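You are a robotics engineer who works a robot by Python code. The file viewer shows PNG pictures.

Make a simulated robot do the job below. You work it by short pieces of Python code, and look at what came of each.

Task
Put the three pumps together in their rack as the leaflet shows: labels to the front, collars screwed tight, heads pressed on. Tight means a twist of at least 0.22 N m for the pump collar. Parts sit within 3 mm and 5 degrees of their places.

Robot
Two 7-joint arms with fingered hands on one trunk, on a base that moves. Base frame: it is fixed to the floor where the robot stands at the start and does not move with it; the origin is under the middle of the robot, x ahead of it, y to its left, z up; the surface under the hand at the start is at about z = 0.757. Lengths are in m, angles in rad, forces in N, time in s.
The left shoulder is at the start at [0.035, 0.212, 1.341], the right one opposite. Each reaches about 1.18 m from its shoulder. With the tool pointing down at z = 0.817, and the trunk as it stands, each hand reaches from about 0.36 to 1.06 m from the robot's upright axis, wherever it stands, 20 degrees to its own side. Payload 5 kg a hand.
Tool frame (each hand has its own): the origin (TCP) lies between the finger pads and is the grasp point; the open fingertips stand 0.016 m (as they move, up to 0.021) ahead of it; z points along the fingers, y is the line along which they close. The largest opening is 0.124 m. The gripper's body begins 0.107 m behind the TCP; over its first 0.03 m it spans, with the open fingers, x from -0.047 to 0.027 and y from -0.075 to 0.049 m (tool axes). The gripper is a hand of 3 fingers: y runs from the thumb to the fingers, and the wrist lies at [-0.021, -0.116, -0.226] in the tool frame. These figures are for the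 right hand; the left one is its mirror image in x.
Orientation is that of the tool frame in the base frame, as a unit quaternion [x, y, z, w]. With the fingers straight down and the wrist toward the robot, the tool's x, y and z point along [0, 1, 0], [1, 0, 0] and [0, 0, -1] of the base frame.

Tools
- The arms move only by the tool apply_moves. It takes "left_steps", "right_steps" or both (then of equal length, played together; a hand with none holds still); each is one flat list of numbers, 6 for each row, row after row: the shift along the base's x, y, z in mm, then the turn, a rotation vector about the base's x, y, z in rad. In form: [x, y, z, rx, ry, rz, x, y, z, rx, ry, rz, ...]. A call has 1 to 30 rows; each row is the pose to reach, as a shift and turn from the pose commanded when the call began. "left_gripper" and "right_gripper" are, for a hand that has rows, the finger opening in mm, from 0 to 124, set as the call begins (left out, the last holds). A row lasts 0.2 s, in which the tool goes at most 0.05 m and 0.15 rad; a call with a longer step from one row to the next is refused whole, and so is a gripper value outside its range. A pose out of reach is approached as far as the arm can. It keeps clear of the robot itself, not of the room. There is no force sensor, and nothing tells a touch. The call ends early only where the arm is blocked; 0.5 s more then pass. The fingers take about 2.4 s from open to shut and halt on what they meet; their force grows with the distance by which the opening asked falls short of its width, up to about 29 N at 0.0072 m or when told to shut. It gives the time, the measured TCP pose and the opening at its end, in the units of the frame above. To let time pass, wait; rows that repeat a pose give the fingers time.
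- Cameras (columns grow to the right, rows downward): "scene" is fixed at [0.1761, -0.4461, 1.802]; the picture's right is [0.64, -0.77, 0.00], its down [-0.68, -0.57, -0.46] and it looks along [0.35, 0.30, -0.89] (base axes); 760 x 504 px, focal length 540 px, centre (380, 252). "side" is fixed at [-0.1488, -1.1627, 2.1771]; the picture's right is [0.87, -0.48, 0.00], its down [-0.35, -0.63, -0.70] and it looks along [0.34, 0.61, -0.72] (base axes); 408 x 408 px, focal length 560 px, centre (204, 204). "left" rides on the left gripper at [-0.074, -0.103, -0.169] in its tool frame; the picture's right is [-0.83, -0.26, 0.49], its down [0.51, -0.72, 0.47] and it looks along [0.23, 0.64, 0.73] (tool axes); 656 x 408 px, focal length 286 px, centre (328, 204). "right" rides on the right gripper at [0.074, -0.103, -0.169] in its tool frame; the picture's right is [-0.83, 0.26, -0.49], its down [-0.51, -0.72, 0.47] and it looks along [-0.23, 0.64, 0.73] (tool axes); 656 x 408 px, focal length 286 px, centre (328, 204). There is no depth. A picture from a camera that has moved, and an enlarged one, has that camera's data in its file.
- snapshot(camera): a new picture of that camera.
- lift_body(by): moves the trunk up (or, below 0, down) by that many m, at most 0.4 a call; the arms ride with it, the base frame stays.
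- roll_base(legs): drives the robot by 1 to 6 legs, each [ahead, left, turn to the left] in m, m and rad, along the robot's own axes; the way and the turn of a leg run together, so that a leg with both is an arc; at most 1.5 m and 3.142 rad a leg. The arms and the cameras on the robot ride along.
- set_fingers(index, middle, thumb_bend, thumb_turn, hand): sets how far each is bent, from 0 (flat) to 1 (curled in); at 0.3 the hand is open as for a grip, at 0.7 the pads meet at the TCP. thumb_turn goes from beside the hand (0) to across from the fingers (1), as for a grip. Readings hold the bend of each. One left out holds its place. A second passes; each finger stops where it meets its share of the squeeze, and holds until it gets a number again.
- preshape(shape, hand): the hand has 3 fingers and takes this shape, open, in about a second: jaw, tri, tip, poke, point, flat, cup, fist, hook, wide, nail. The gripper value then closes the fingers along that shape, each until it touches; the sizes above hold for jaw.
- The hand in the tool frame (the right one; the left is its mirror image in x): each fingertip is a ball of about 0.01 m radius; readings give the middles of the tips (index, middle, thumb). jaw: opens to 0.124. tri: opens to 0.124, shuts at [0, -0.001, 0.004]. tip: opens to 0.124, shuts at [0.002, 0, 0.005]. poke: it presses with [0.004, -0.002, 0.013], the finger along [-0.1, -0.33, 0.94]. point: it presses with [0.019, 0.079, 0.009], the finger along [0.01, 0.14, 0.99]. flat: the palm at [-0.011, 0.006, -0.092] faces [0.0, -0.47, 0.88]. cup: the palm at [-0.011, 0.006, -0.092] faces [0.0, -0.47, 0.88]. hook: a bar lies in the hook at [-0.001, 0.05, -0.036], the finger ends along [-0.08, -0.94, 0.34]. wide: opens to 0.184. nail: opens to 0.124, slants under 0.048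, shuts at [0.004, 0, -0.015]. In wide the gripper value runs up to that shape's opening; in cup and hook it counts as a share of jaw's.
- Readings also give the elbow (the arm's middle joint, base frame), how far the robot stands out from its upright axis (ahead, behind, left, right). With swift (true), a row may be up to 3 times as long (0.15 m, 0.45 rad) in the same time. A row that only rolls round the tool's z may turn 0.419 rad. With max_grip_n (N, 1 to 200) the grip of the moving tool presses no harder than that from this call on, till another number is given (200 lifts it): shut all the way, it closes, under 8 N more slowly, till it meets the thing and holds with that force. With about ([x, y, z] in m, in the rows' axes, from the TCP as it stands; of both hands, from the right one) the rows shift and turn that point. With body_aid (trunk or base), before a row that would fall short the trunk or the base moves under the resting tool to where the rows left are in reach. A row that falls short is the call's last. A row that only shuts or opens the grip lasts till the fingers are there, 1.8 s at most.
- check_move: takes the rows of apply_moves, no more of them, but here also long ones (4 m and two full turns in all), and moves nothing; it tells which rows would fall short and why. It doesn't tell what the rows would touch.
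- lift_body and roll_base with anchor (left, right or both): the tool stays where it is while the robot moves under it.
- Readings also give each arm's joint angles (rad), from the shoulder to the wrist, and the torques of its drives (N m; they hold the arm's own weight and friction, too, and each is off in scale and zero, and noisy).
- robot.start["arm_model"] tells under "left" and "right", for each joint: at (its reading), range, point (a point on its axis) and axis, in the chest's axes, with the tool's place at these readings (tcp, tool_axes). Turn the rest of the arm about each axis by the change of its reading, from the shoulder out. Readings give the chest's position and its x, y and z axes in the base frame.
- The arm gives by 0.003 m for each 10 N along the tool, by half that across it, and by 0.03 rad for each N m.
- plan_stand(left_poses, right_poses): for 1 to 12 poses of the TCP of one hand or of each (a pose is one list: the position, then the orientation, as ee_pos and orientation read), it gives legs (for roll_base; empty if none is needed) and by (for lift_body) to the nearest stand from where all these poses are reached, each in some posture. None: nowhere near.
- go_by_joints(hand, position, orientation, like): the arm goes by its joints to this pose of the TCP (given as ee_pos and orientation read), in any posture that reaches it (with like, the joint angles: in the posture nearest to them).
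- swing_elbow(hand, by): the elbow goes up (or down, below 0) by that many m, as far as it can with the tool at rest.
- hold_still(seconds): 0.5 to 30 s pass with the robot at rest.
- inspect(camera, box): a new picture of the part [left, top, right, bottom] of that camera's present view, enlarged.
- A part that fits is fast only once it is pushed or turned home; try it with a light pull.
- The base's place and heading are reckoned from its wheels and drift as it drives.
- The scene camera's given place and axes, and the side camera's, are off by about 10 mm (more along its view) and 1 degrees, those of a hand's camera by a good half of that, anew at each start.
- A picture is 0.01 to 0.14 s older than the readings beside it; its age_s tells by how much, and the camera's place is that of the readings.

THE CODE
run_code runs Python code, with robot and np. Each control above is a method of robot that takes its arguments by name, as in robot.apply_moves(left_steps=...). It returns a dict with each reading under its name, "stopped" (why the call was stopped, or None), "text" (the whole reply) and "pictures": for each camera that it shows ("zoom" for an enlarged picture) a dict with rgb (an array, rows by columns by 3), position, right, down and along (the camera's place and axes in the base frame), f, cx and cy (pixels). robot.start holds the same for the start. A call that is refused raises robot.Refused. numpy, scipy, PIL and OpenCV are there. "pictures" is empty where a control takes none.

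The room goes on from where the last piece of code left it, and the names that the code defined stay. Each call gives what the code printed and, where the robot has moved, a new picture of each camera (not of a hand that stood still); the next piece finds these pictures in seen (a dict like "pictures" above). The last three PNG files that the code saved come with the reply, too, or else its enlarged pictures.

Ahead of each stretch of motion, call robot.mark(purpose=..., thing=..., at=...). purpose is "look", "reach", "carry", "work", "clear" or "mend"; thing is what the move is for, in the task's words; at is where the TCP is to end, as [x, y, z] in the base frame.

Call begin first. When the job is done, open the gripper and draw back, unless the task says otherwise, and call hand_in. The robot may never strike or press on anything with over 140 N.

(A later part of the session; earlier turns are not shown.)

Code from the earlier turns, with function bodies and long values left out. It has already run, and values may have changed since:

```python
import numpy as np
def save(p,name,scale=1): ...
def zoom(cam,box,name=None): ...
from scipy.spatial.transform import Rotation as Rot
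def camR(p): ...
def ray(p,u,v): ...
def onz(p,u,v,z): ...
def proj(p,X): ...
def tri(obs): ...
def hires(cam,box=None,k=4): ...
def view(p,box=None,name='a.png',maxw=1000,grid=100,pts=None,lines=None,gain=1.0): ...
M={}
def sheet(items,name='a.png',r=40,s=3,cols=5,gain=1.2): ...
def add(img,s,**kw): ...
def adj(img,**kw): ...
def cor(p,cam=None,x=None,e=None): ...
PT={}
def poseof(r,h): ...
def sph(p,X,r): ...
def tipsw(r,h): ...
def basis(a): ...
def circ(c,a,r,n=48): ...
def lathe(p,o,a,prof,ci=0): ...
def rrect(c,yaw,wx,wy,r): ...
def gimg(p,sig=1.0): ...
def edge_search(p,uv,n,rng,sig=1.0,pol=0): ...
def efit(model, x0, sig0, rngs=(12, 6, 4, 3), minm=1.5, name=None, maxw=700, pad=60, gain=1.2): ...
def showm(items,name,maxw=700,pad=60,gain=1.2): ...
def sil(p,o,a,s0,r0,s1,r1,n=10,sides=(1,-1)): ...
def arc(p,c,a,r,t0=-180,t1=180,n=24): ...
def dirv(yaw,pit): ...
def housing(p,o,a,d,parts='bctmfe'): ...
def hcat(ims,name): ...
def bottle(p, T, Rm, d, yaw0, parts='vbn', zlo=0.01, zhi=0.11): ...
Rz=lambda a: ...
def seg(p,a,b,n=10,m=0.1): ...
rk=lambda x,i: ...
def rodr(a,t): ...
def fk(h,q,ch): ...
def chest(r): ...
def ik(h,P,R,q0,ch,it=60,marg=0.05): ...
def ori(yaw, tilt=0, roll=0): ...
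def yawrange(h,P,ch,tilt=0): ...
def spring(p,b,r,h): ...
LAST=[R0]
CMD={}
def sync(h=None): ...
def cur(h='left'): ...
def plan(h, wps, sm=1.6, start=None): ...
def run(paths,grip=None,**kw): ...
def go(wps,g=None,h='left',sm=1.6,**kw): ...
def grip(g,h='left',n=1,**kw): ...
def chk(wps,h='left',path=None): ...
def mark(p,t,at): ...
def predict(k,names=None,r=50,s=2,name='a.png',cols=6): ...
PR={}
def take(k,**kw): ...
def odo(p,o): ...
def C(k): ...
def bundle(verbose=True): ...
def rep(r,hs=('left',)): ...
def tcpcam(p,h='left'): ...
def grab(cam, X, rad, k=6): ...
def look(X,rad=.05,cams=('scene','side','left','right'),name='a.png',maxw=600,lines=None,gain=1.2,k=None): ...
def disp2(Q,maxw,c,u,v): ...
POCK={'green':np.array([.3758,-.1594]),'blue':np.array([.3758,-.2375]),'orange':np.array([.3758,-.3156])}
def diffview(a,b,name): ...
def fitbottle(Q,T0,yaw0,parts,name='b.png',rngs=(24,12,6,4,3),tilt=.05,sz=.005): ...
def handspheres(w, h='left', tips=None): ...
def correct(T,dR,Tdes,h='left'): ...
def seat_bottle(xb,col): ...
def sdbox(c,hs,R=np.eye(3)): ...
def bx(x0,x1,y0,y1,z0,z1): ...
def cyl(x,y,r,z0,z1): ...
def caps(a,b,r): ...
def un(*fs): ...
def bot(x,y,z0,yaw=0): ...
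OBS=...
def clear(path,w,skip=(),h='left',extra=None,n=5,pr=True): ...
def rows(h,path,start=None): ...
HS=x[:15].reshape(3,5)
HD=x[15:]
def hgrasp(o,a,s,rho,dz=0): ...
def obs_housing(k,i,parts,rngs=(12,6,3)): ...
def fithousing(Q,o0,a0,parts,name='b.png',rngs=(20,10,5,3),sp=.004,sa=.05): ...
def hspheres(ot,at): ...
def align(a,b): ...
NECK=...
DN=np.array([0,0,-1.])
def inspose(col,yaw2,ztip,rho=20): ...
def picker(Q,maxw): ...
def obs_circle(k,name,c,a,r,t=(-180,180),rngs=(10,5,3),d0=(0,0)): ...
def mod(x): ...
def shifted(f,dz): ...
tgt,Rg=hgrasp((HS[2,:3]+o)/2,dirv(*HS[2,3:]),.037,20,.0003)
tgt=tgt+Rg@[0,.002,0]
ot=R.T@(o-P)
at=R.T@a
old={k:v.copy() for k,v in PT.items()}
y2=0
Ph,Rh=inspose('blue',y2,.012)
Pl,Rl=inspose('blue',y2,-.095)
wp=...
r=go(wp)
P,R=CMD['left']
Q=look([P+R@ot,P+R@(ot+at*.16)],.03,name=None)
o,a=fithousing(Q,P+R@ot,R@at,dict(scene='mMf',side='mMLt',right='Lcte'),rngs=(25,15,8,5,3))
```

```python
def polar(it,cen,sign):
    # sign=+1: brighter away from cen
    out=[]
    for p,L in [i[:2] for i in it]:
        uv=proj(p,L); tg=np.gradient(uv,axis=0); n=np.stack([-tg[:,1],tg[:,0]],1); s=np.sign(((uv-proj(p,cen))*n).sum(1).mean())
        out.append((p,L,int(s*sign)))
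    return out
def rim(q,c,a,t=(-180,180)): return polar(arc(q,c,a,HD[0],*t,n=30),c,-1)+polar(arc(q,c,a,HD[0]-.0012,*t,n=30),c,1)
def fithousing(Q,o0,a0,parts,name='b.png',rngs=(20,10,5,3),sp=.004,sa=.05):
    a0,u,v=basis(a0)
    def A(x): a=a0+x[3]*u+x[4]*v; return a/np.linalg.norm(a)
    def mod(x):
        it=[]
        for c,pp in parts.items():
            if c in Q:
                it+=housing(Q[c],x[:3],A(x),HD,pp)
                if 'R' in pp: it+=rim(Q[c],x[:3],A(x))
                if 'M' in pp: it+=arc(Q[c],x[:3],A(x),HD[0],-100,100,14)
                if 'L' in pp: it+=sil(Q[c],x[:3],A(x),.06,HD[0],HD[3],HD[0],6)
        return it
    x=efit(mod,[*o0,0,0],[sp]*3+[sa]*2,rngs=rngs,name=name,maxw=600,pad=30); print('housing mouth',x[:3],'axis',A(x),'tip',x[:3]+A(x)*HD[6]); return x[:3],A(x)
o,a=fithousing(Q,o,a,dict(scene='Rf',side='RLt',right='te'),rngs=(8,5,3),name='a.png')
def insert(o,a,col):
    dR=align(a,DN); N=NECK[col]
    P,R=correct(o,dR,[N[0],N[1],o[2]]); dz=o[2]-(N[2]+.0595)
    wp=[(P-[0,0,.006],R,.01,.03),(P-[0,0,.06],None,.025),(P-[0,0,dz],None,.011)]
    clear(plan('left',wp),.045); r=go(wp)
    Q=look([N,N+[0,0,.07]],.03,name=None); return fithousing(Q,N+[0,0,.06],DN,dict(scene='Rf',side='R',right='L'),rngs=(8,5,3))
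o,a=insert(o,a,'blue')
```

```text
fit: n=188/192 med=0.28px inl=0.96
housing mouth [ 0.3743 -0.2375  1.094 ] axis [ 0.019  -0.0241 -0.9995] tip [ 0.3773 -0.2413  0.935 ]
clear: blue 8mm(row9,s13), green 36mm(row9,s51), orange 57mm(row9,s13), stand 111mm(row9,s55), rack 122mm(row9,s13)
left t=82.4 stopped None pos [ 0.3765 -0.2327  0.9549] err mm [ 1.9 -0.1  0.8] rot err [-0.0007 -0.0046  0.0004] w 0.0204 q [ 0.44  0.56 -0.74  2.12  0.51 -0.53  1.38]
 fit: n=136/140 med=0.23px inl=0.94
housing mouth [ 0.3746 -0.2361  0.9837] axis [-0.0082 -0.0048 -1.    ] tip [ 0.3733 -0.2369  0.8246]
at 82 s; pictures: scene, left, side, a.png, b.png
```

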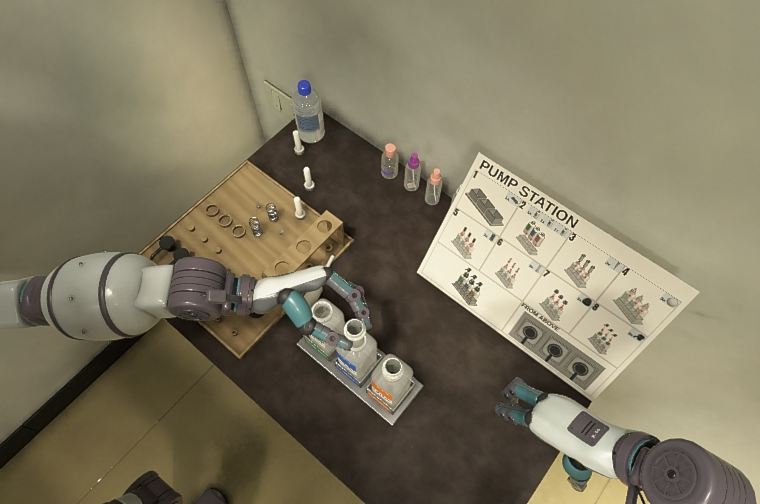

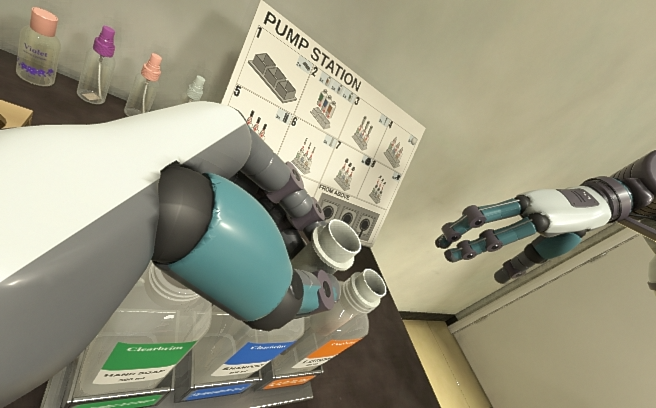

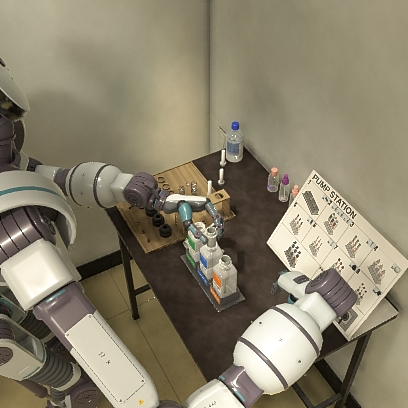

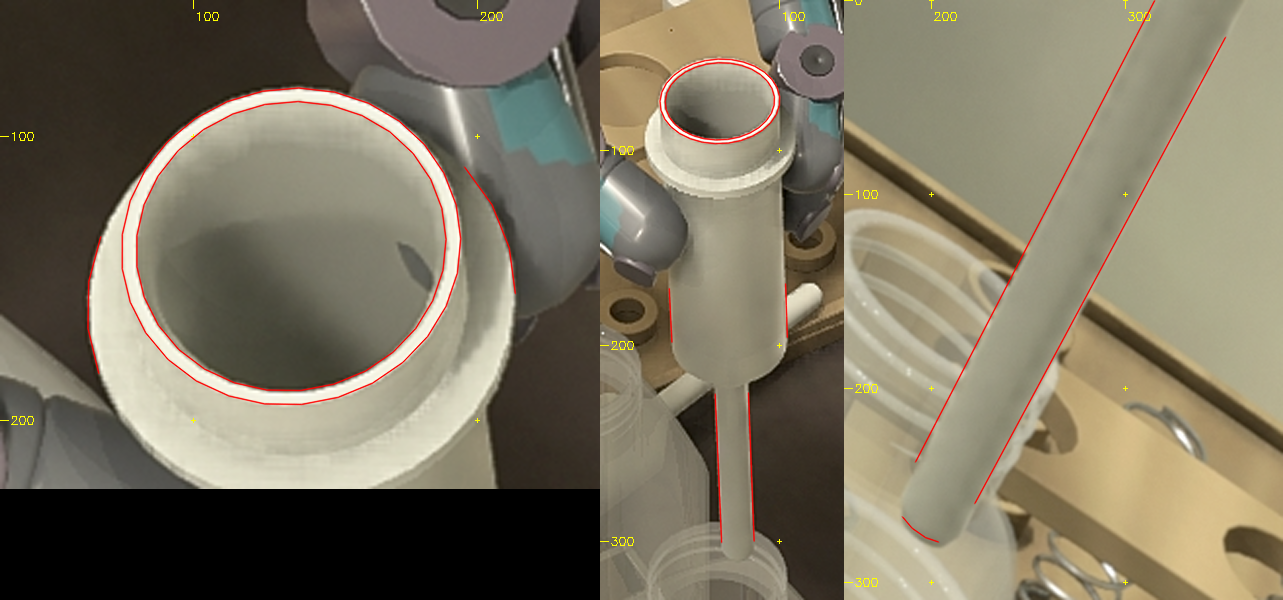

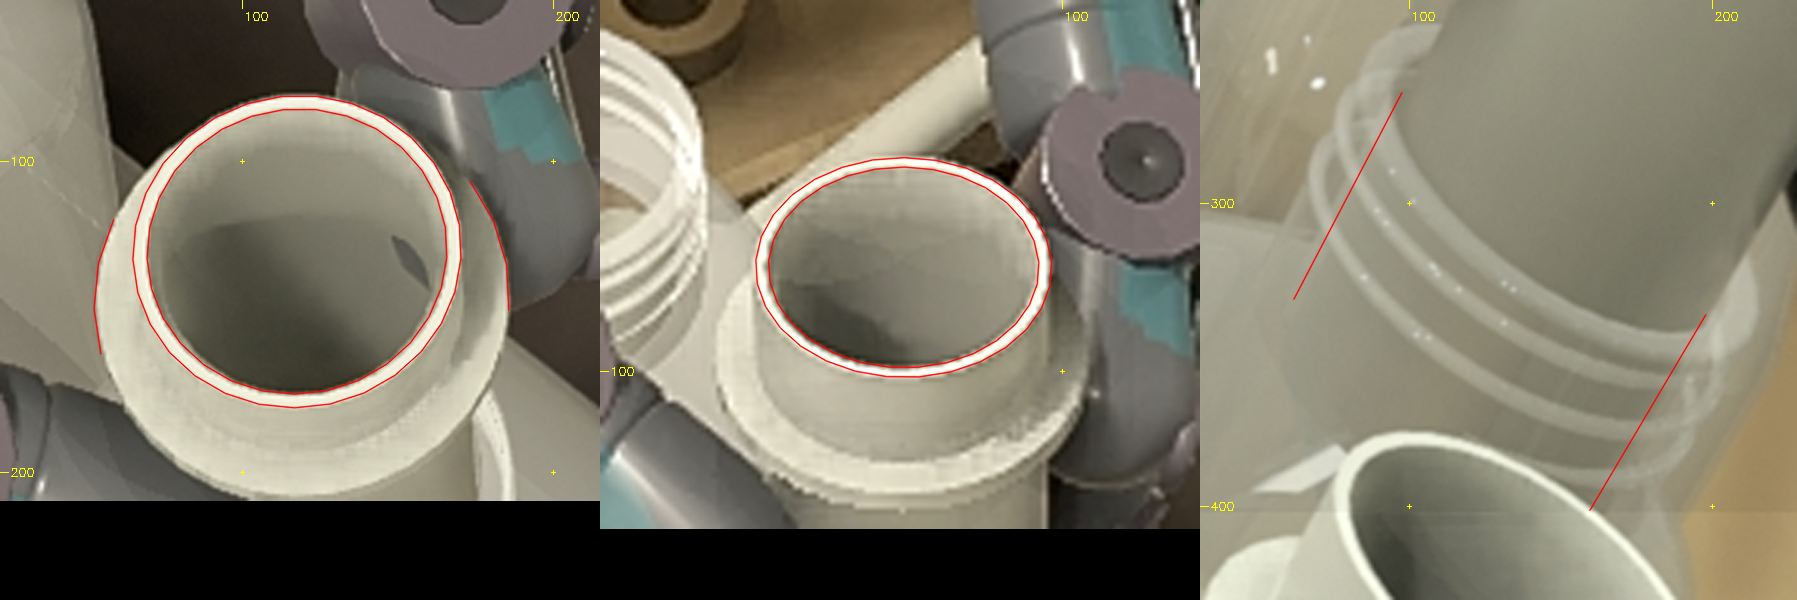

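```python
N=NECK['blue']
mark('clear','housing',CMD['left'][0]+[0,0,.03]); grip(45)
OBS['blue']=un(bot(*POCK['blue'],.767),cyl(*N[:2],.018,.9,.939))
o1=HS[0,:3]+[-.0005,.0002,.0003]; a1=dirv(*HS[0,3:])
keys=['table','tray','rim','stand','rack','green','c3','c2']
res=[]
for h,flip in(('left',0),('right',1)):
  S=handspheres(.034,h)
  for s in np.arange(0.008,.08,.008):
    for rho in range(-60,80,10):
        for phi in range(-30,35,10):
            for psi in(-30,-15,0,15,30):
                y=np.cross(a1,[0,0,1]); y/=np.linalg.norm(y); R=np.array([a1,y,np.cross(a1,y)]).T
                R=Rz(np.radians(psi))@R@Rot.from_euler('x',np.radians(phi)).as_matrix()@Rot.from_euler('y',np.radians(rho)).as_matrix()
                if flip: R=R@Rz(np.pi)
                P=o1+a1*s-R@[.004*(1-2*flip),0,.0048]+[0,0,.002]; W=P+S[:,:3]@R.T
                d=[(OBS[k](W)-S[:,3]).min() for k in keys]; res.append((min(d),h,s,rho,phi,psi,keys[np.argmin(d)]))
res.sort(key=lambda t:-t[0])
for t in res[:12]: print(t)
print([t for t in res if t[5]==0][:4])
Q=look([N,N+[0,0,.02]],.03,('scene','side','right'),name='a.png',maxw=450)
```

```text
left t=83.9 stopped None pos [ 0.3766 -0.2327  0.9553] err mm [ 2.  -0.1  1.2] rot err [-0.0019 -0.0018  0.0019] w 0.0439 q [ 0.44  0.56 -0.74  2.12  0.51 -0.53  1.38]
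(np.float64(0.003174594970113822), 'left', np.float64(0.024), -10, -10, 30, 'rack')
(np.float64(0.0018047727973309977), 'left', np.float64(0.008), -10, -20, 30, 'table')
(np.float64(0.0017920216978268375), 'left', np.float64(0.016), -10, -20, 30, 'table')
(np.float64(0.001778078524723484), 'left', np.float64(0.032), 0, -10, 30, 'rack')
(np.float64(0.001380050385821157), 'left', np.float64(0.008), -20, -10, 30, 'rack')
(np.float64(0.001214556227750527), 'left', np.float64(0.016), 0, -20, 30, 'table')
(np.float64(0.0012018051282463669), 'left', np.float64(0.024), 0, -20, 30, 'table')
(np.float64(0.0011636625231461993), 'left', np.float64(0.016), -20, -10, 30, 'stand')
(np.float64(0.000939028846053843), 'left', np.float64(0.016), -10, -10, 30, 'rack')
(np.float64(0.0006599793054472888), 'left', np.float64(0.07200000000000001), 10, 10, 30, 'stand')
(np.float64(0.00056001568233883), 'left', np.float64(0.032), 10, -20, 30, 'table')
(np.float64(0.0001868109971641732), 'left', np.float64(0.024), -10, -20, 30, 'rim')
[(np.float64(-0.003231897222987768), 'left', np.float64(0.008), -10, -20, 0, 'rack'), (np.float64(-0.004209863482518463), 'left', np.float64(0.016), 10, -20, 0, 'rim'), (np.float64(-0.004256351758584817), 'left', np.float64(0.008), 0, -20, 0, 'green'), (np.float64(-0.004306021067677225), 'left', np.float64(0.016), 0, -20, 0, 'rim')]
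at 84 s; pictures: scene, left, side, a.png
```

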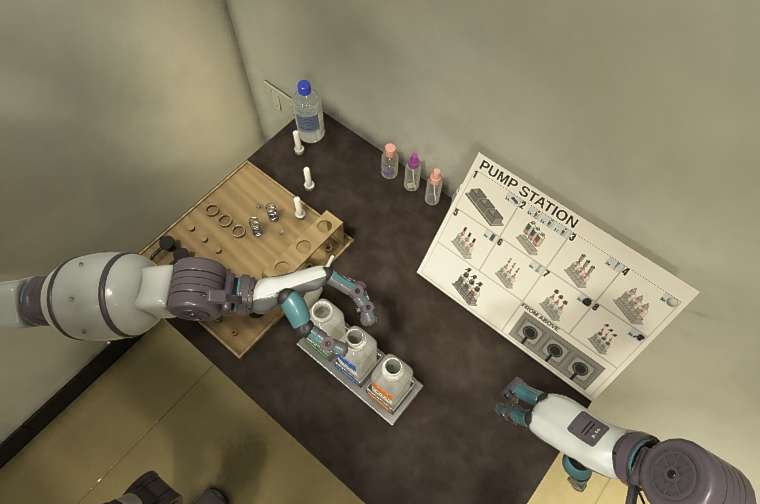

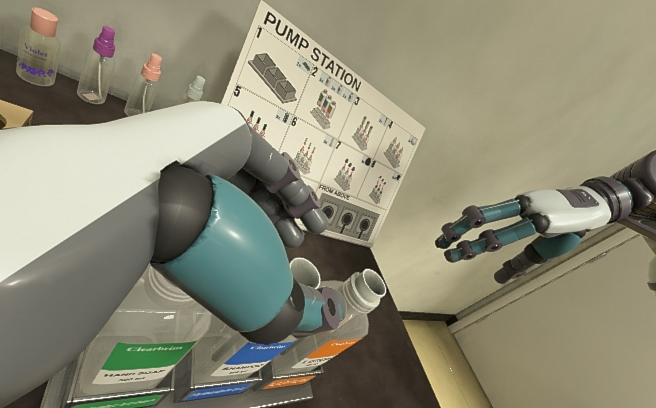

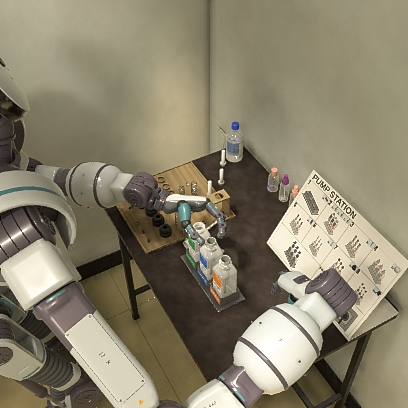

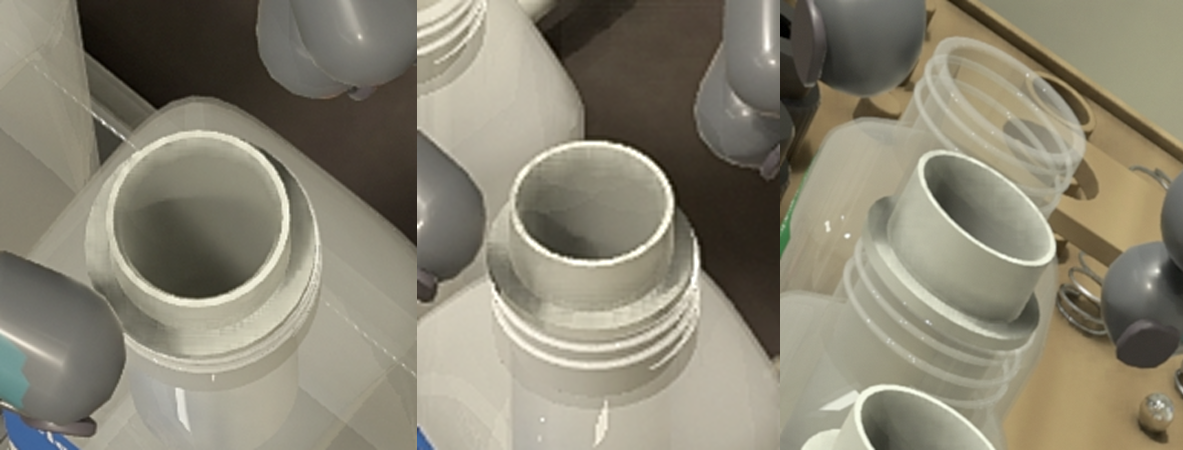

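```python
res=[]; S=handspheres(.028); FM=np.array([.004,.0243,.0048])
def dragpose(F,R): return np.array(F)-R@FM
F0=o1+a1*.030+[0,0,.0200]
for yaw in range(-15,21,5):
    for tilt in range(-10,45,5):
        for roll in range(-9,10,3):
            R=ori(yaw,tilt,roll); W=dragpose(F0,R)+S[:,:3]@R.T
            d=[(OBS[k](W)-S[:,3]).min() for k in keys]; dt=(OBS['h1'](W)-S[:,3])[26:].min()
            res.append((round(min(d)*1000,1),yaw,tilt,roll,keys[np.argmin(d)],round(dt*1000,1)))
res.sort(key=lambda t:-t[0])
for t in res[:12]: print(t)
print([t for t in res if t[3]==0 and t[1]>=0][:8])
```

```text
(np.float64(17.2), -15, 10, 0, 'green', np.float64(9.7))
(np.float64(17.0), -15, 0, -3, 'stand', np.float64(14.1))
(np.float64(15.9), -10, -10, -3, 'stand', np.float64(17.8))
(np.float64(15.7), -15, -5, -3, 'green', np.float64(16.4))
(np.float64(15.7), -15, 5, -3, 'stand', np.float64(11.9))
(np.float64(15.6), -15, -10, -6, 'stand', np.float64(18.7))
(np.float64(15.6), -15, 15, 0, 'rim', np.float64(7.6))
(np.float64(15.5), -10, 10, 0, 'stand', np.float64(8.7))
(np.float64(15.3), -15, -10, -3, 'green', np.float64(18.6))
(np.float64(15.2), -10, -5, -3, 'stand', np.float64(15.6))
(np.float64(14.9), -15, 5, 0, 'green', np.float64(11.8))
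(np.float64(14.8), -10, 5, 0, 'green', np.float64(10.9))
[(np.float64(13.1), 0, -10, 0, 'stand', np.float64(16.6)), (np.float64(12.8), 0, -5, 0, 'stand', np.float64(14.3)), (np.float64(12.4), 0, 0, 0, 'stand', np.float64(11.9)), (np.float64(12.3), 0, 5, 0, 'stand', np.float64(9.6)), (np.float64(12.3), 0, 10, 0, 'stand', np.float64(7.3)), (np.float64(12.3), 0, 15, 0, 'stand', np.float64(5.1)), (np.float64(11.9), 0, 20, 0, 'table', np.float64(3.0)), (np.float64(11.1), 5, 15, 0, 'green', np.float64(4.7))]
at 84 s; pictures: none, as the robot has not moved
```

```python
Rd=ori(0,5,0); Pd=dragpose(F0,Rd); print(Pd)
p0=CMD['left'][0]
wp=[(p0+[0,.005,.035],None,.02),((.36,-.12,.985),ori(0,3,-20)),(Pd+[-.01,0,.14],Rd),(Pd+[0,0,.05],Rd,.03)]
clear(plan('left',wp),.045,n=6); clear(plan('left',[(Pd,Rd,.012)],start=(Pd+[0,0,.05],Rd)),.028,n=6)
c=chk(wp+[(Pd,Rd),(Pd+[-.15,-.03,0],Rd)])
if 'every row' in c['text']:
    mark('reach','housing',Pd); r=go(wp)
    Q=look([o1,o1+.16*a1],.04,('scene','side','left'),lines=lambda q:[proj(q,it[1]) for it in housing(q,o1,a1,HD)]+[sph(q,X,.01) for X in tipsw(r,'left')])
```

```text
[ 0.3668 -0.0853  0.796 ]
clear: blue 7mm(row0,s13), stand 14mm(row15,s17), green 21mm(row15,s9), rack 41mm(row15,s0), h1 46mm(row15,s13), orange 61mm(row0,s0)
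clear: h1 -2mm(row5,s0), stand 12mm(row3,s21), green 14mm(row5,s43), rim 21mm(row5,s13), rack 22mm(row5,s4), table 24mm(row5,s26)
21 rows: every row is in reach
left fingertips at the last pose, as now bent (base frame): [[0.25, -0.123, 0.794], [0.25, -0.1, 0.794], [0.184, -0.115, 0.79]]
left t=87.5 stopped None pos [ 0.3676 -0.0866  0.8458] err mm [ 0.8 -1.3 -0.2] rot err [-0.0012 -0.0018 -0.0043] w 0.044 q [ 0.76  0.65 -1.11  2.22  0.04 -1.53  1.21]
at 87 s; pictures: scene, left, side, a.png
```

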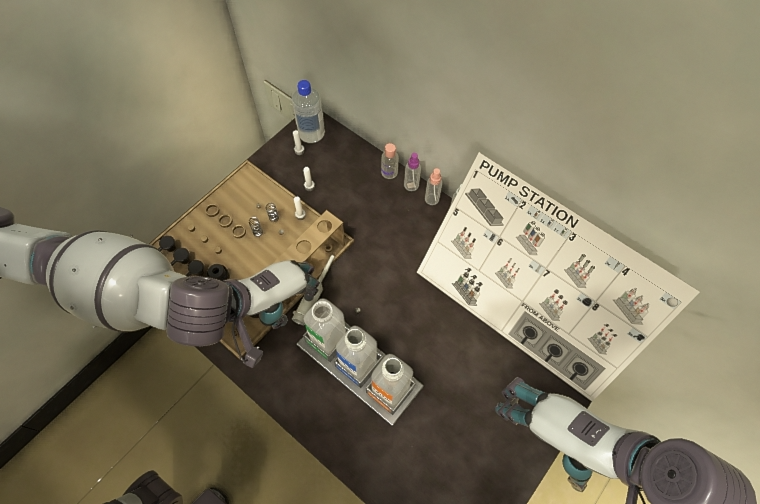

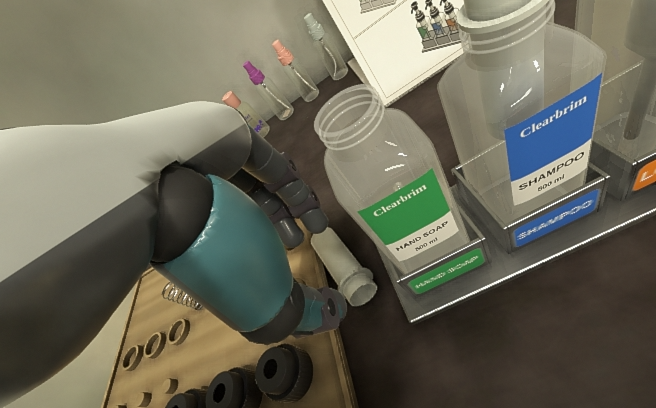

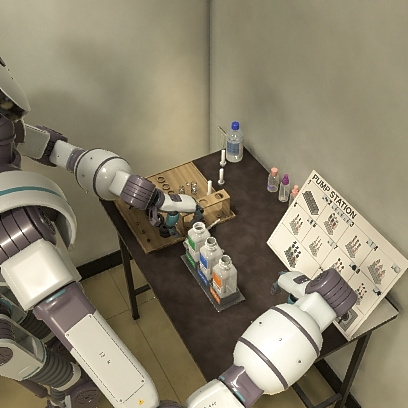

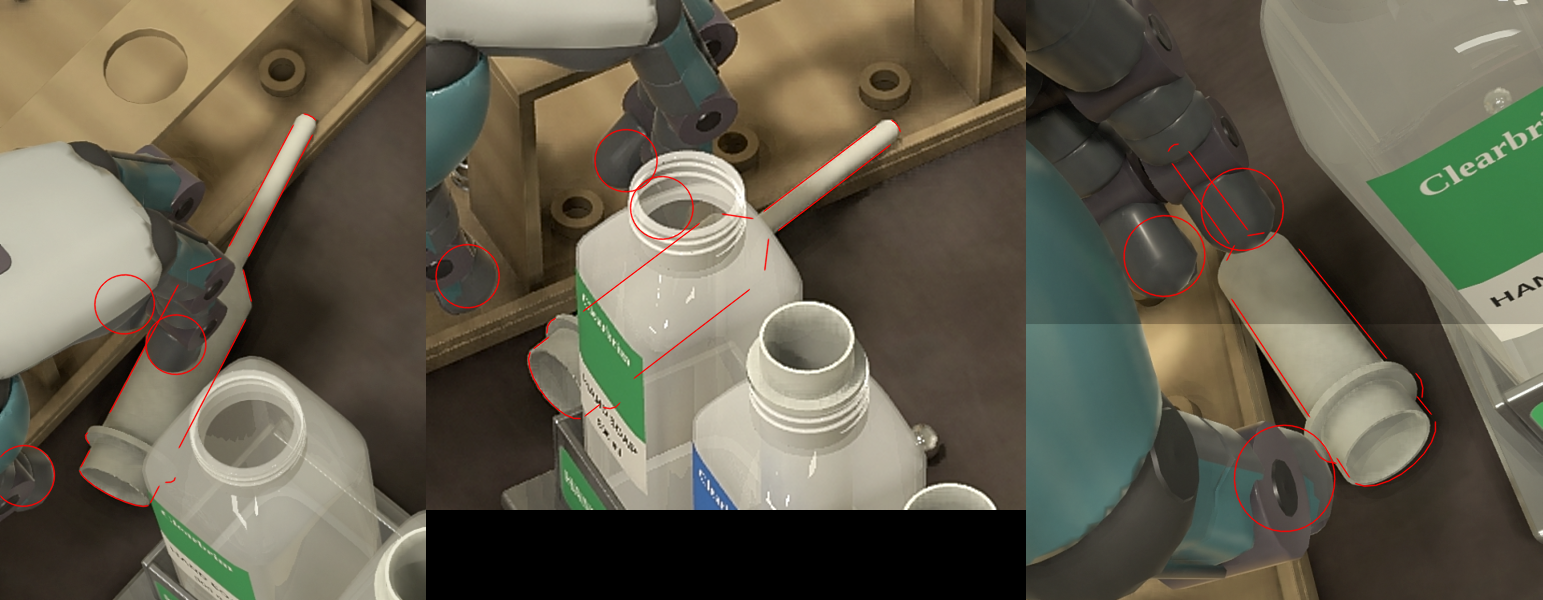

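```python
Pd2=Pd+[0,.0006,-.0005]
r=go([(Pd2+[0,0,.01],Rd,.02),(Pd2,Rd,.005)],g=28); print(r['left_fingertips'],r['left_joint torques'])
mark('work','housing',dragpose([.243,-.112,F0[2]],Rd))
r=go([(Pd2+[-.012,-.001,0],None,.005),(Pd2+[-.05,-.003,0],None,.012)]); print(r['left_fingertips'],r['left_joint torques'])
Q=look([o1-[.05,0,0],o1+.12*a1],.04,('scene','side','left'),lines=lambda q:[sph(q,X,.01) for X in tipsw(r,'left')])
```

```text
left t=89.1 stopped None pos [ 0.3686 -0.0855  0.7985] err mm [ 1.8 -0.8  3. ] rot err [-0.0028 -0.0089 -0.0015] w 0.028 q [ 0.72  0.65 -1.14  2.14 -0.02 -1.44  1.24]
[[-0.0089, 0.0227, 0.0056], [0.0162, 0.0228, 0.0041], [0.0004, -0.0254, 0.0035]] [21.9, 8.93, 7.1, 13.19, -0.62, 0.33, 0.13]
left t=91.2 stopped None pos [ 0.3177 -0.0889  0.8   ] err mm [ 0.9 -1.2  4.5] rot err [-0.0014 -0.016  -0.0001] w 0.0276 q [ 0.66  0.67 -1.18  2.23 -0.1  -1.48  1.27]
[[-0.0078, 0.0223, 0.0049], [0.0146, 0.0259, 0.006], [0.0004, -0.0254, 0.0035]] [16.55, 9.27, 4.38, 12.77, 0.2, 0.04, -0.04]
at 91 s; pictures: scene, left, side, a.png
```

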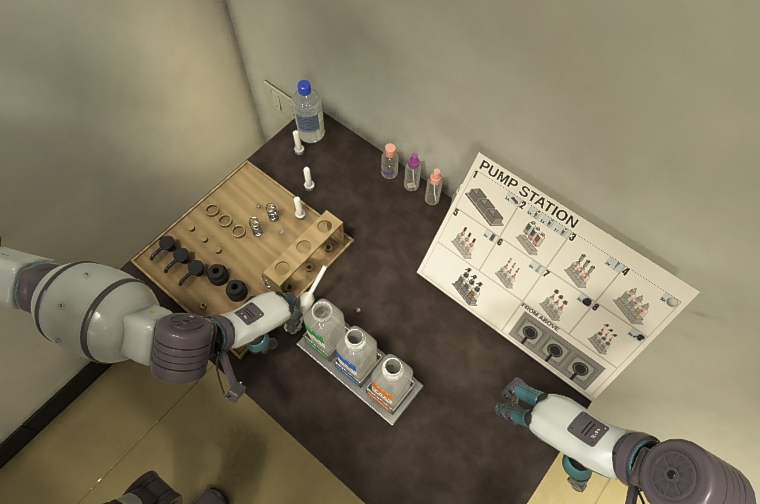

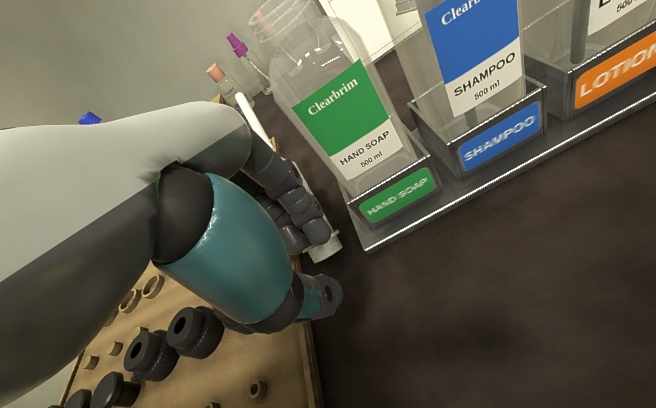

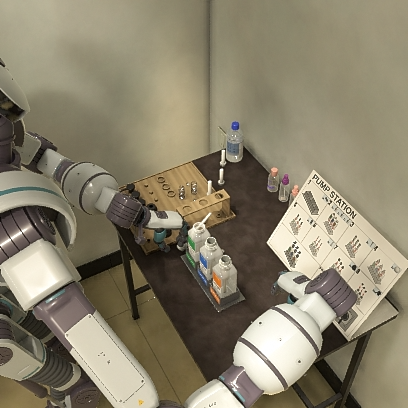

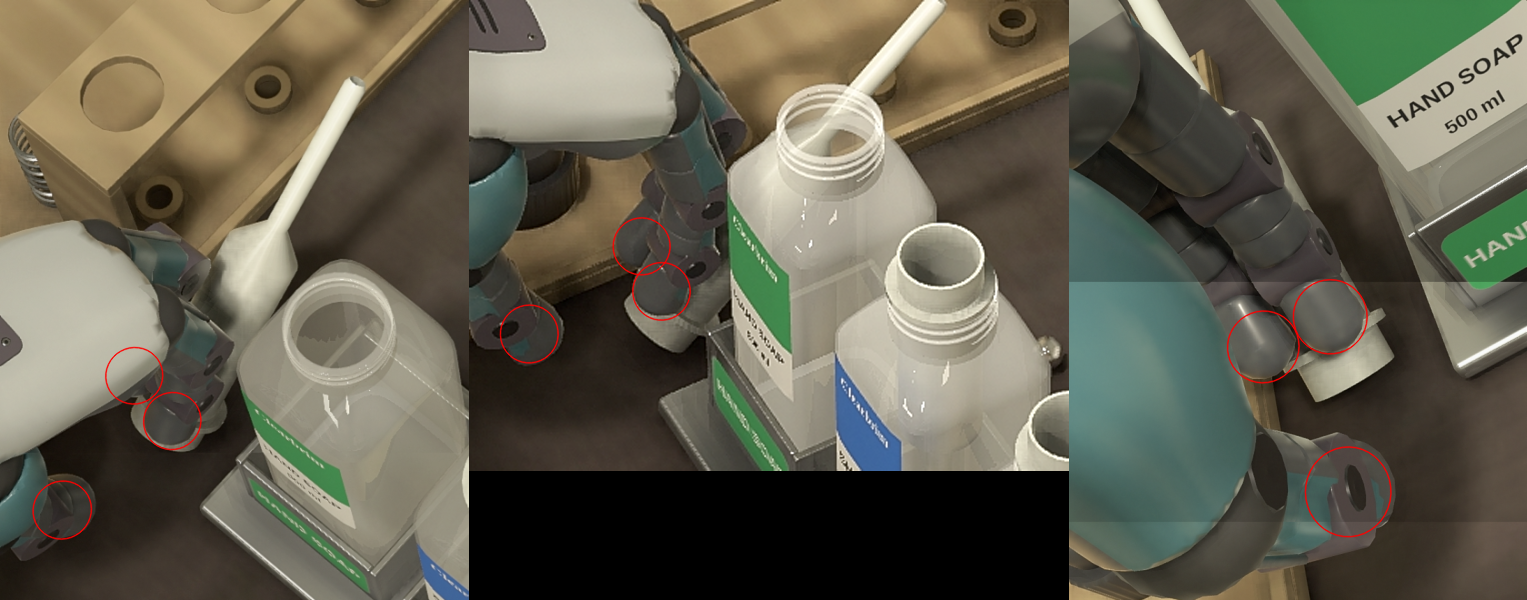

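```python
pk=picker(Q,600)
tip,e=tri([pk('scene',356,82),pk('side',937,3)]); nk,e2=tri([pk('scene',274,227),pk('side',822,135)]); print(tip,e,nk,e2)
a=(tip-nk)/np.linalg.norm(tip-nk)
Q=look([o1-[.05,0,0],o1+.12*a1+[0,0,.05]],.04,('scene','side','left','right'),name=None)
o,a=fithousing(Q,tip-a*.159,a,dict(scene='ct',side='t',left='m',right='t'),rngs=(14,8,5,3))
for X in tipsw(r,'left'):
    d=X-o; s=d@a; print(s,d-a*s,np.linalg.norm(d-a*s))
```

```text
[ 0.4572 -0.0865  0.8734] [np.float64(0.0004127812860478809), np.float64(0.00041278128604799056)] [ 0.4103 -0.0859  0.8299] [np.float64(0.0003257228553260944), np.float64(0.0003257228553258986)]
 fit: n=89/98 med=0.24px inl=0.94
housing mouth [ 0.3424 -0.0861  0.7666] axis [ 0.7191 -0.0124  0.6948] tip [ 0.4568 -0.0881  0.8771]
0.02009727228288748 [-0.0165 -0.0103  0.0169] 0.025763478833479184
0.021952907526068224 [-0.0141  0.0121  0.0148] 0.023806971565663845
-0.016684019644629317 [-0.0376 -0.0026  0.0389] 0.05419285297502764
at 91 s; pictures: b.png
```

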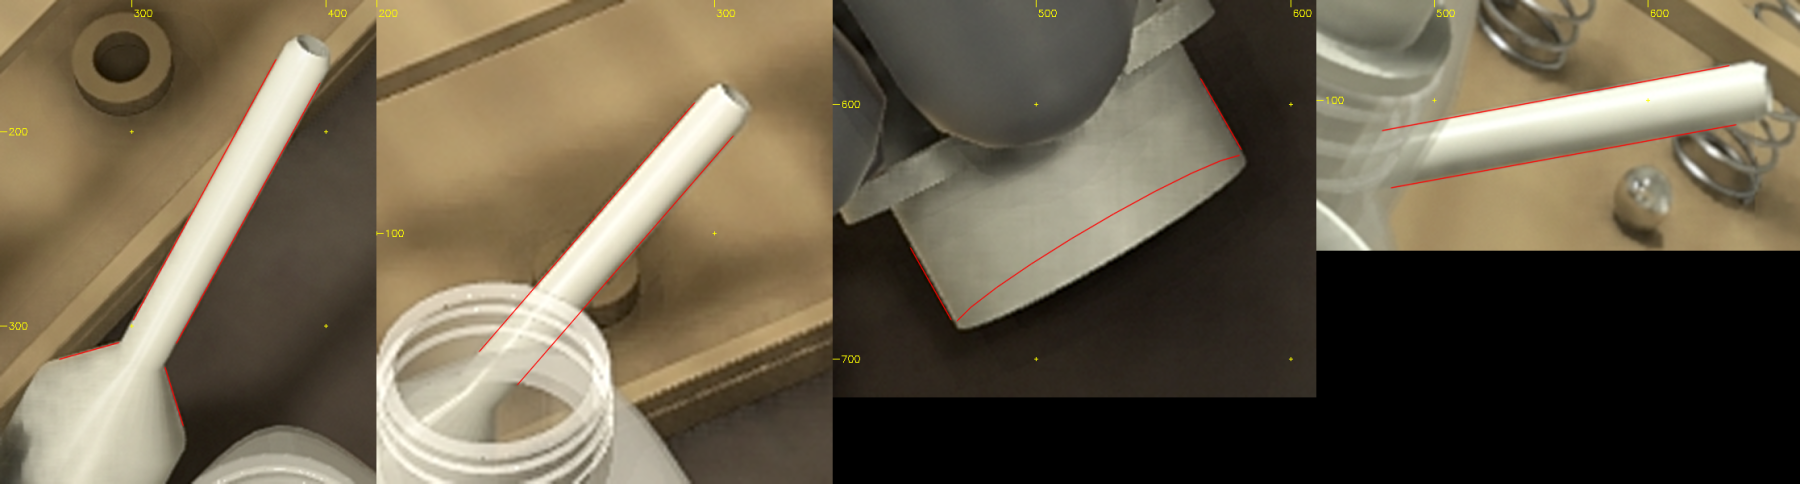

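```python
p0=CMD['left'][0]
wp=[(p0+[.008,.0005,.0025],None,.005),(p0+[.022,.0005,.004],None,.006),(p0+[.040,.0005,.002],None,.005)]
clear(plan('left',wp),.028,skip=('h1',))
mark('mend','housing',wp[-1][0]); r=go(wp); print(r['left_fingertips'])
Q=look([o1-[.02,0,0],o1+[.16,0,0.02]],.04,('scene','side','left'),lines=lambda q:[sph(q,X,.01) for X in tipsw(r,'left')])
```

```text
clear: green 13mm(row0,s12), stand 13mm(row2,s21), rack 20mm(row0,s4), rim 22mm(row0,s13), table 24mm(row0,s26)
left t=93.5 stopped None pos [ 0.3569 -0.0863  0.7997] err mm [0.1 0.9 2.2] rot err [-0.0014 -0.0047 -0.0015] w 0.0277 q [ 0.7   0.65 -1.15  2.16 -0.03 -1.45  1.24]
[[-0.0083, 0.0247, 0.0056], [0.0168, 0.023, 0.0041], [0.0004, -0.0254, 0.0035]]
at 94 s; pictures: scene, left, side, a.png
```

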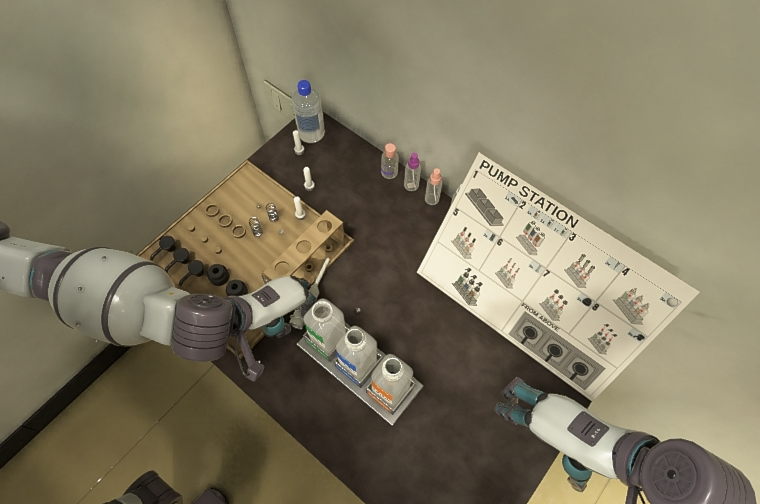

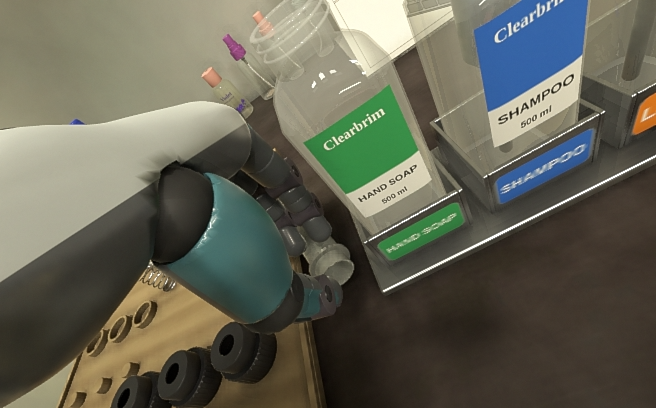

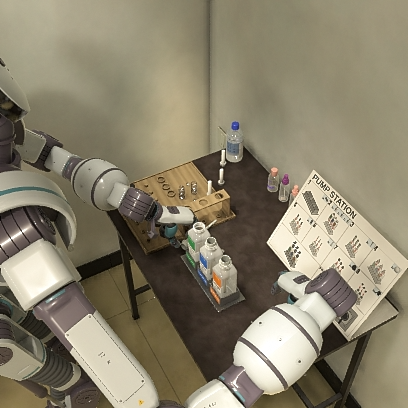

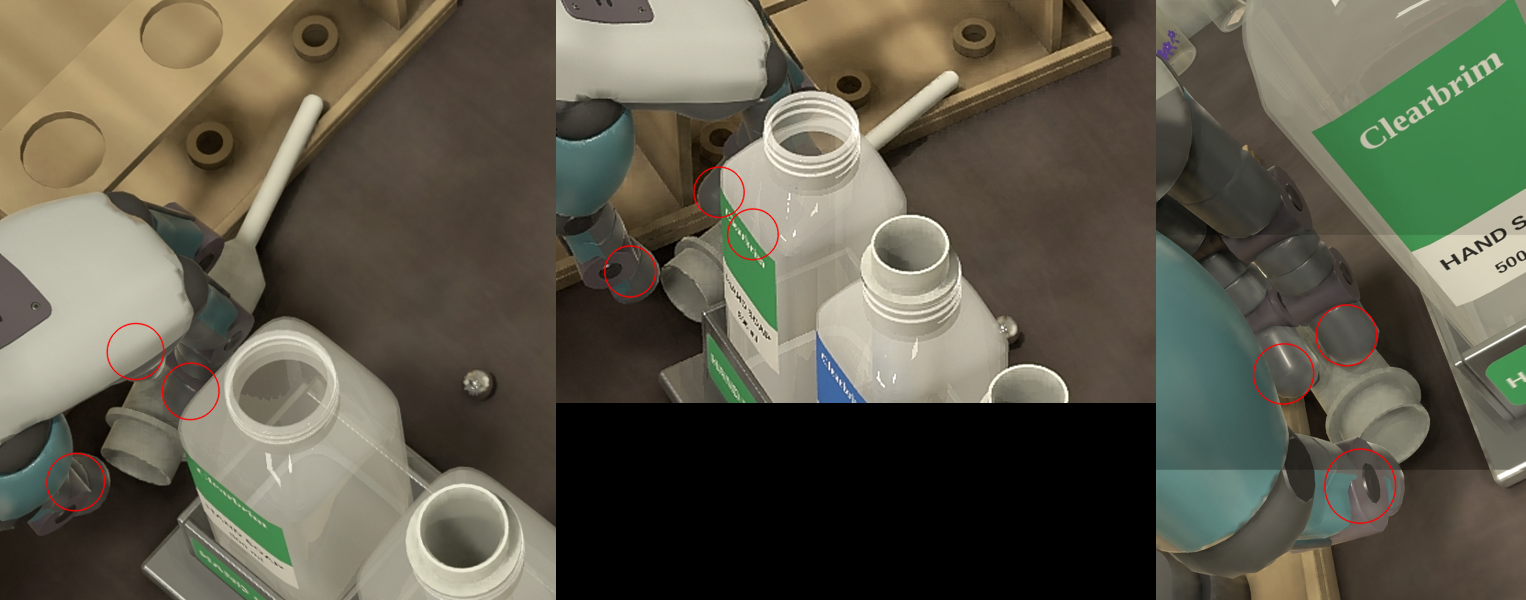

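```python
pk=picker(Q,600)
tip,e=tri([pk('scene',315,101),pk('side',952,77)]); mo,e2=tri([pk('scene',137,464),pk('side',688,285),pk('left',1395,434)]); print(tip,e,mo,e2)
o,a=fithousing(Q,mo,tip-mo,dict(scene='mte',side='me',left='m'),rngs=(8,5,3))
for X in tipsw(r,'left'):
    d=X-o; s=d@a; print(s,d-a*s,np.linalg.norm(d-a*s))
print(np.degrees(np.arctan2(a[1],a[0])))
```

```text
[ 0.5026 -0.0431  0.7749] [np.float64(7.174689701172747e-05), np.float64(7.174689701164736e-05)] [ 0.3529 -0.0929  0.7786] [np.float64(0.0003783940510762915), np.float64(0.0013842497865126154), np.float64(0.001737249952790237)]
 fit: n=76/80 med=0.36px inl=0.87
housing mouth [ 0.3525 -0.0919  0.7751] axis [ 0.9502  0.3114 -0.0081] tip [ 0.5036 -0.0423  0.7738]
0.027009024358883787 [ 0.0039 -0.0112  0.0215] 0.024537456312118452
0.03311277671831098 [-0.0037  0.012   0.0228] 0.026072878589591446
-0.01781549430269391 [-0.0036  0.0115  0.0186] 0.02218508467405507
18.146618516859263
at 94 s; pictures: b.png
```

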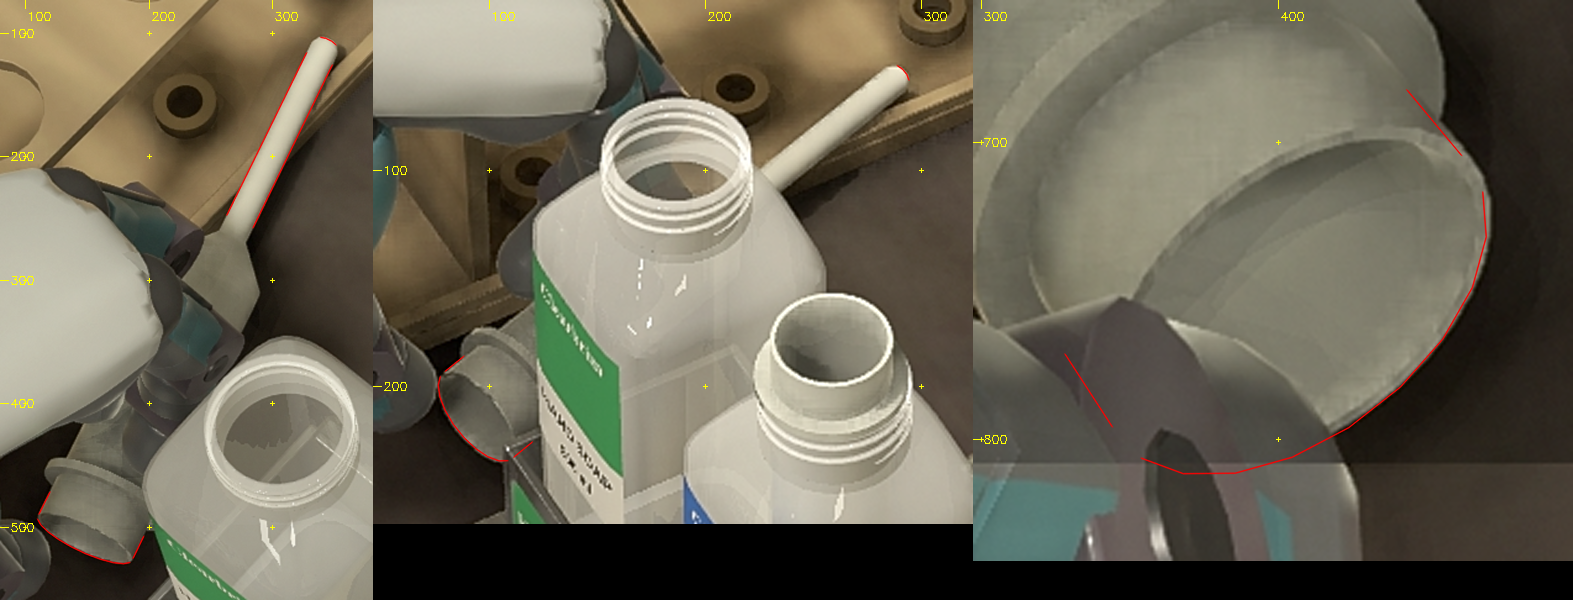

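```python
o1=np.array([.3525,-.0919,.7737]); a1=dirv(np.radians(18.1),0)
OBS['h1']=un(caps(o1+.0138*a1,o1+.08*a1,.0138),caps(o1,o1+.157*a1,.004),caps(o1+.013*a1,o1+.0135*a1,.0177),caps(o1+.008*a1,o1+.009*a1,.016))
for s,w in((.05,.05),(.058,.058)):
    res=[]; S=handspheres(w); FM=np.array([.004,w/2+.0103,.0048]); F0=o1+a1*s+[0,0,.0212]
    for yaw in range(-25,21,5):
        for tilt in range(-15,35,5):
            for roll in range(-12,10,2):
                R=ori(yaw,tilt,roll); W=dragpose(F0,R)+S[:,:3]@R.T
                d=[(OBS[k](W)-S[:,3]).min() for k in keys]; dt=(OBS['h1'](W)-S[:,3])[26:].min()
                res.append((round(min(min(d),dt+.004)*1000,1),yaw,tilt,roll,keys[np.argmin(d)],round(dt*1000,1)))
    res.sort(key=lambda t:-t[0]); print(s,res[:6]); print([t for t in res if abs(t[3])<=2 and t[1]>=-10][:5])
```

```text
0.05 [(np.float64(19.0), -25, -15, -4, 'rim', np.float64(33.8)), (np.float64(18.7), -20, -15, -2, 'green', np.float64(31.5)), (np.float64(17.7), -25, -10, -4, 'c3', np.float64(31.0)), (np.float64(17.6), -20, -5, 0, 'green', np.float64(25.7)), (np.float64(17.5), -25, -10, -2, 'green', np.float64(30.9)), (np.float64(17.4), -25, -15, -6, 'stand', np.float64(33.9))]
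[(np.float64(15.0), -10, -15, 0, 'stand', np.float64(27.3)), (np.float64(14.6), -10, -5, 2, 'stand', np.float64(20.4)), (np.float64(14.3), -10, -10, 2, 'green', np.float64(23.8)), (np.float64(14.1), -10, -15, 2, 'green', np.float64(27.2)), (np.float64(13.9), -5, -15, 2, 'stand', np.float64(25.4))]
0.058 [(np.float64(18.4), -25, -15, 0, 'green', np.float64(38.3)), (np.float64(18.4), -20, -15, 0, 'rim', np.float64(35.5)), (np.float64(18.2), -25, -15, -2, 'rim', np.float64(38.4)), (np.float64(17.0), -15, -15, 2, 'green', np.float64(32.8)), (np.float64(16.5), -25, -15, -4, 'stand', np.float64(38.5)), (np.float64(16.5), -20, -10, 0, 'stand', np.float64(32.3))]
[(np.float64(14.2), -10, -15, 2, 'stand', np.float64(30.4)), (np.float64(12.9), -10, -10, 2, 'stand', np.float64(26.5)), (np.float64(12.1), -10, -15, 0, 'stand', np.float64(30.5)), (np.float64(11.8), -10, -5, 2, 'stand', np.float64(22.8)), (np.float64(11.0), -5, -15, 2, 'stand', np.float64(28.1))]
at 94 s; pictures: none, as the robot has not moved
```

```python
print(LAST[0]['time_s'],CMD['left'][0])
w=.056; FM=np.array([.004,w/2+.0103,.0048]); Rd=ori(-8,-5,0)
F0=o1+a1*.056+[0,0,.0203]; Pd=dragpose(F0,Rd); p0=CMD['left'][0]; print(Pd)
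wp=[(p0+[0,0,.007],None,.006),(Pd+[0,0,.008],Rd,.008,.06),(Pd,Rd,.004)]
clear(plan('left',wp),w,n=6)
mark('reach','housing',Pd); r=go(wp,g=56); print(r['left_fingertips'])
for X in tipsw(r,'left'):
    d=X-o1; s=d@a1; print(round(s,4),d-a1*s,np.linalg.norm(d-a1*s))
Q=look([o1-[.02,0,0],o1+[.16,0,0.02]],.04,('scene','side','left'),lines=lambda q:[sph(q,X,.01) for X in tipsw(r,'left')]+[proj(q,it[1]) for it in housing(q,o1,a1,HD,'mte')])
```

```text
93.5 [ 0.3568 -0.0872  0.7975]
[ 0.3678 -0.0732  0.8021]
clear: h1 -1mm(row8,s13), stand 9mm(row6,s22), green 13mm(row0,s12), rim 18mm(row8,s13), rack 21mm(row0,s2), tray 22mm(row8,s13)
left t=95.8 stopped None pos [ 0.3701 -0.0733  0.8066] err mm [ 2.3 -0.1  4.5] rot err [-0.0053 -0.006  -0.0033] w 0.0557 q [ 0.79  0.69 -1.1   2.12  0.29 -1.4   1.05]
[[-0.0075, 0.0377, 0.0056], [0.0153, 0.0381, 0.0048], [0.0002, -0.039, 0.005]]
0.0525 [ 0.0034 -0.0104  0.0243] 0.026685539741640094
0.063 [-0.0029  0.0088  0.025 ] 0.026640407550258677
-0.0126 [-0.0093  0.0283  0.0311] 0.04302502358883448
at 96 s; pictures: scene, left, side, a.png
```

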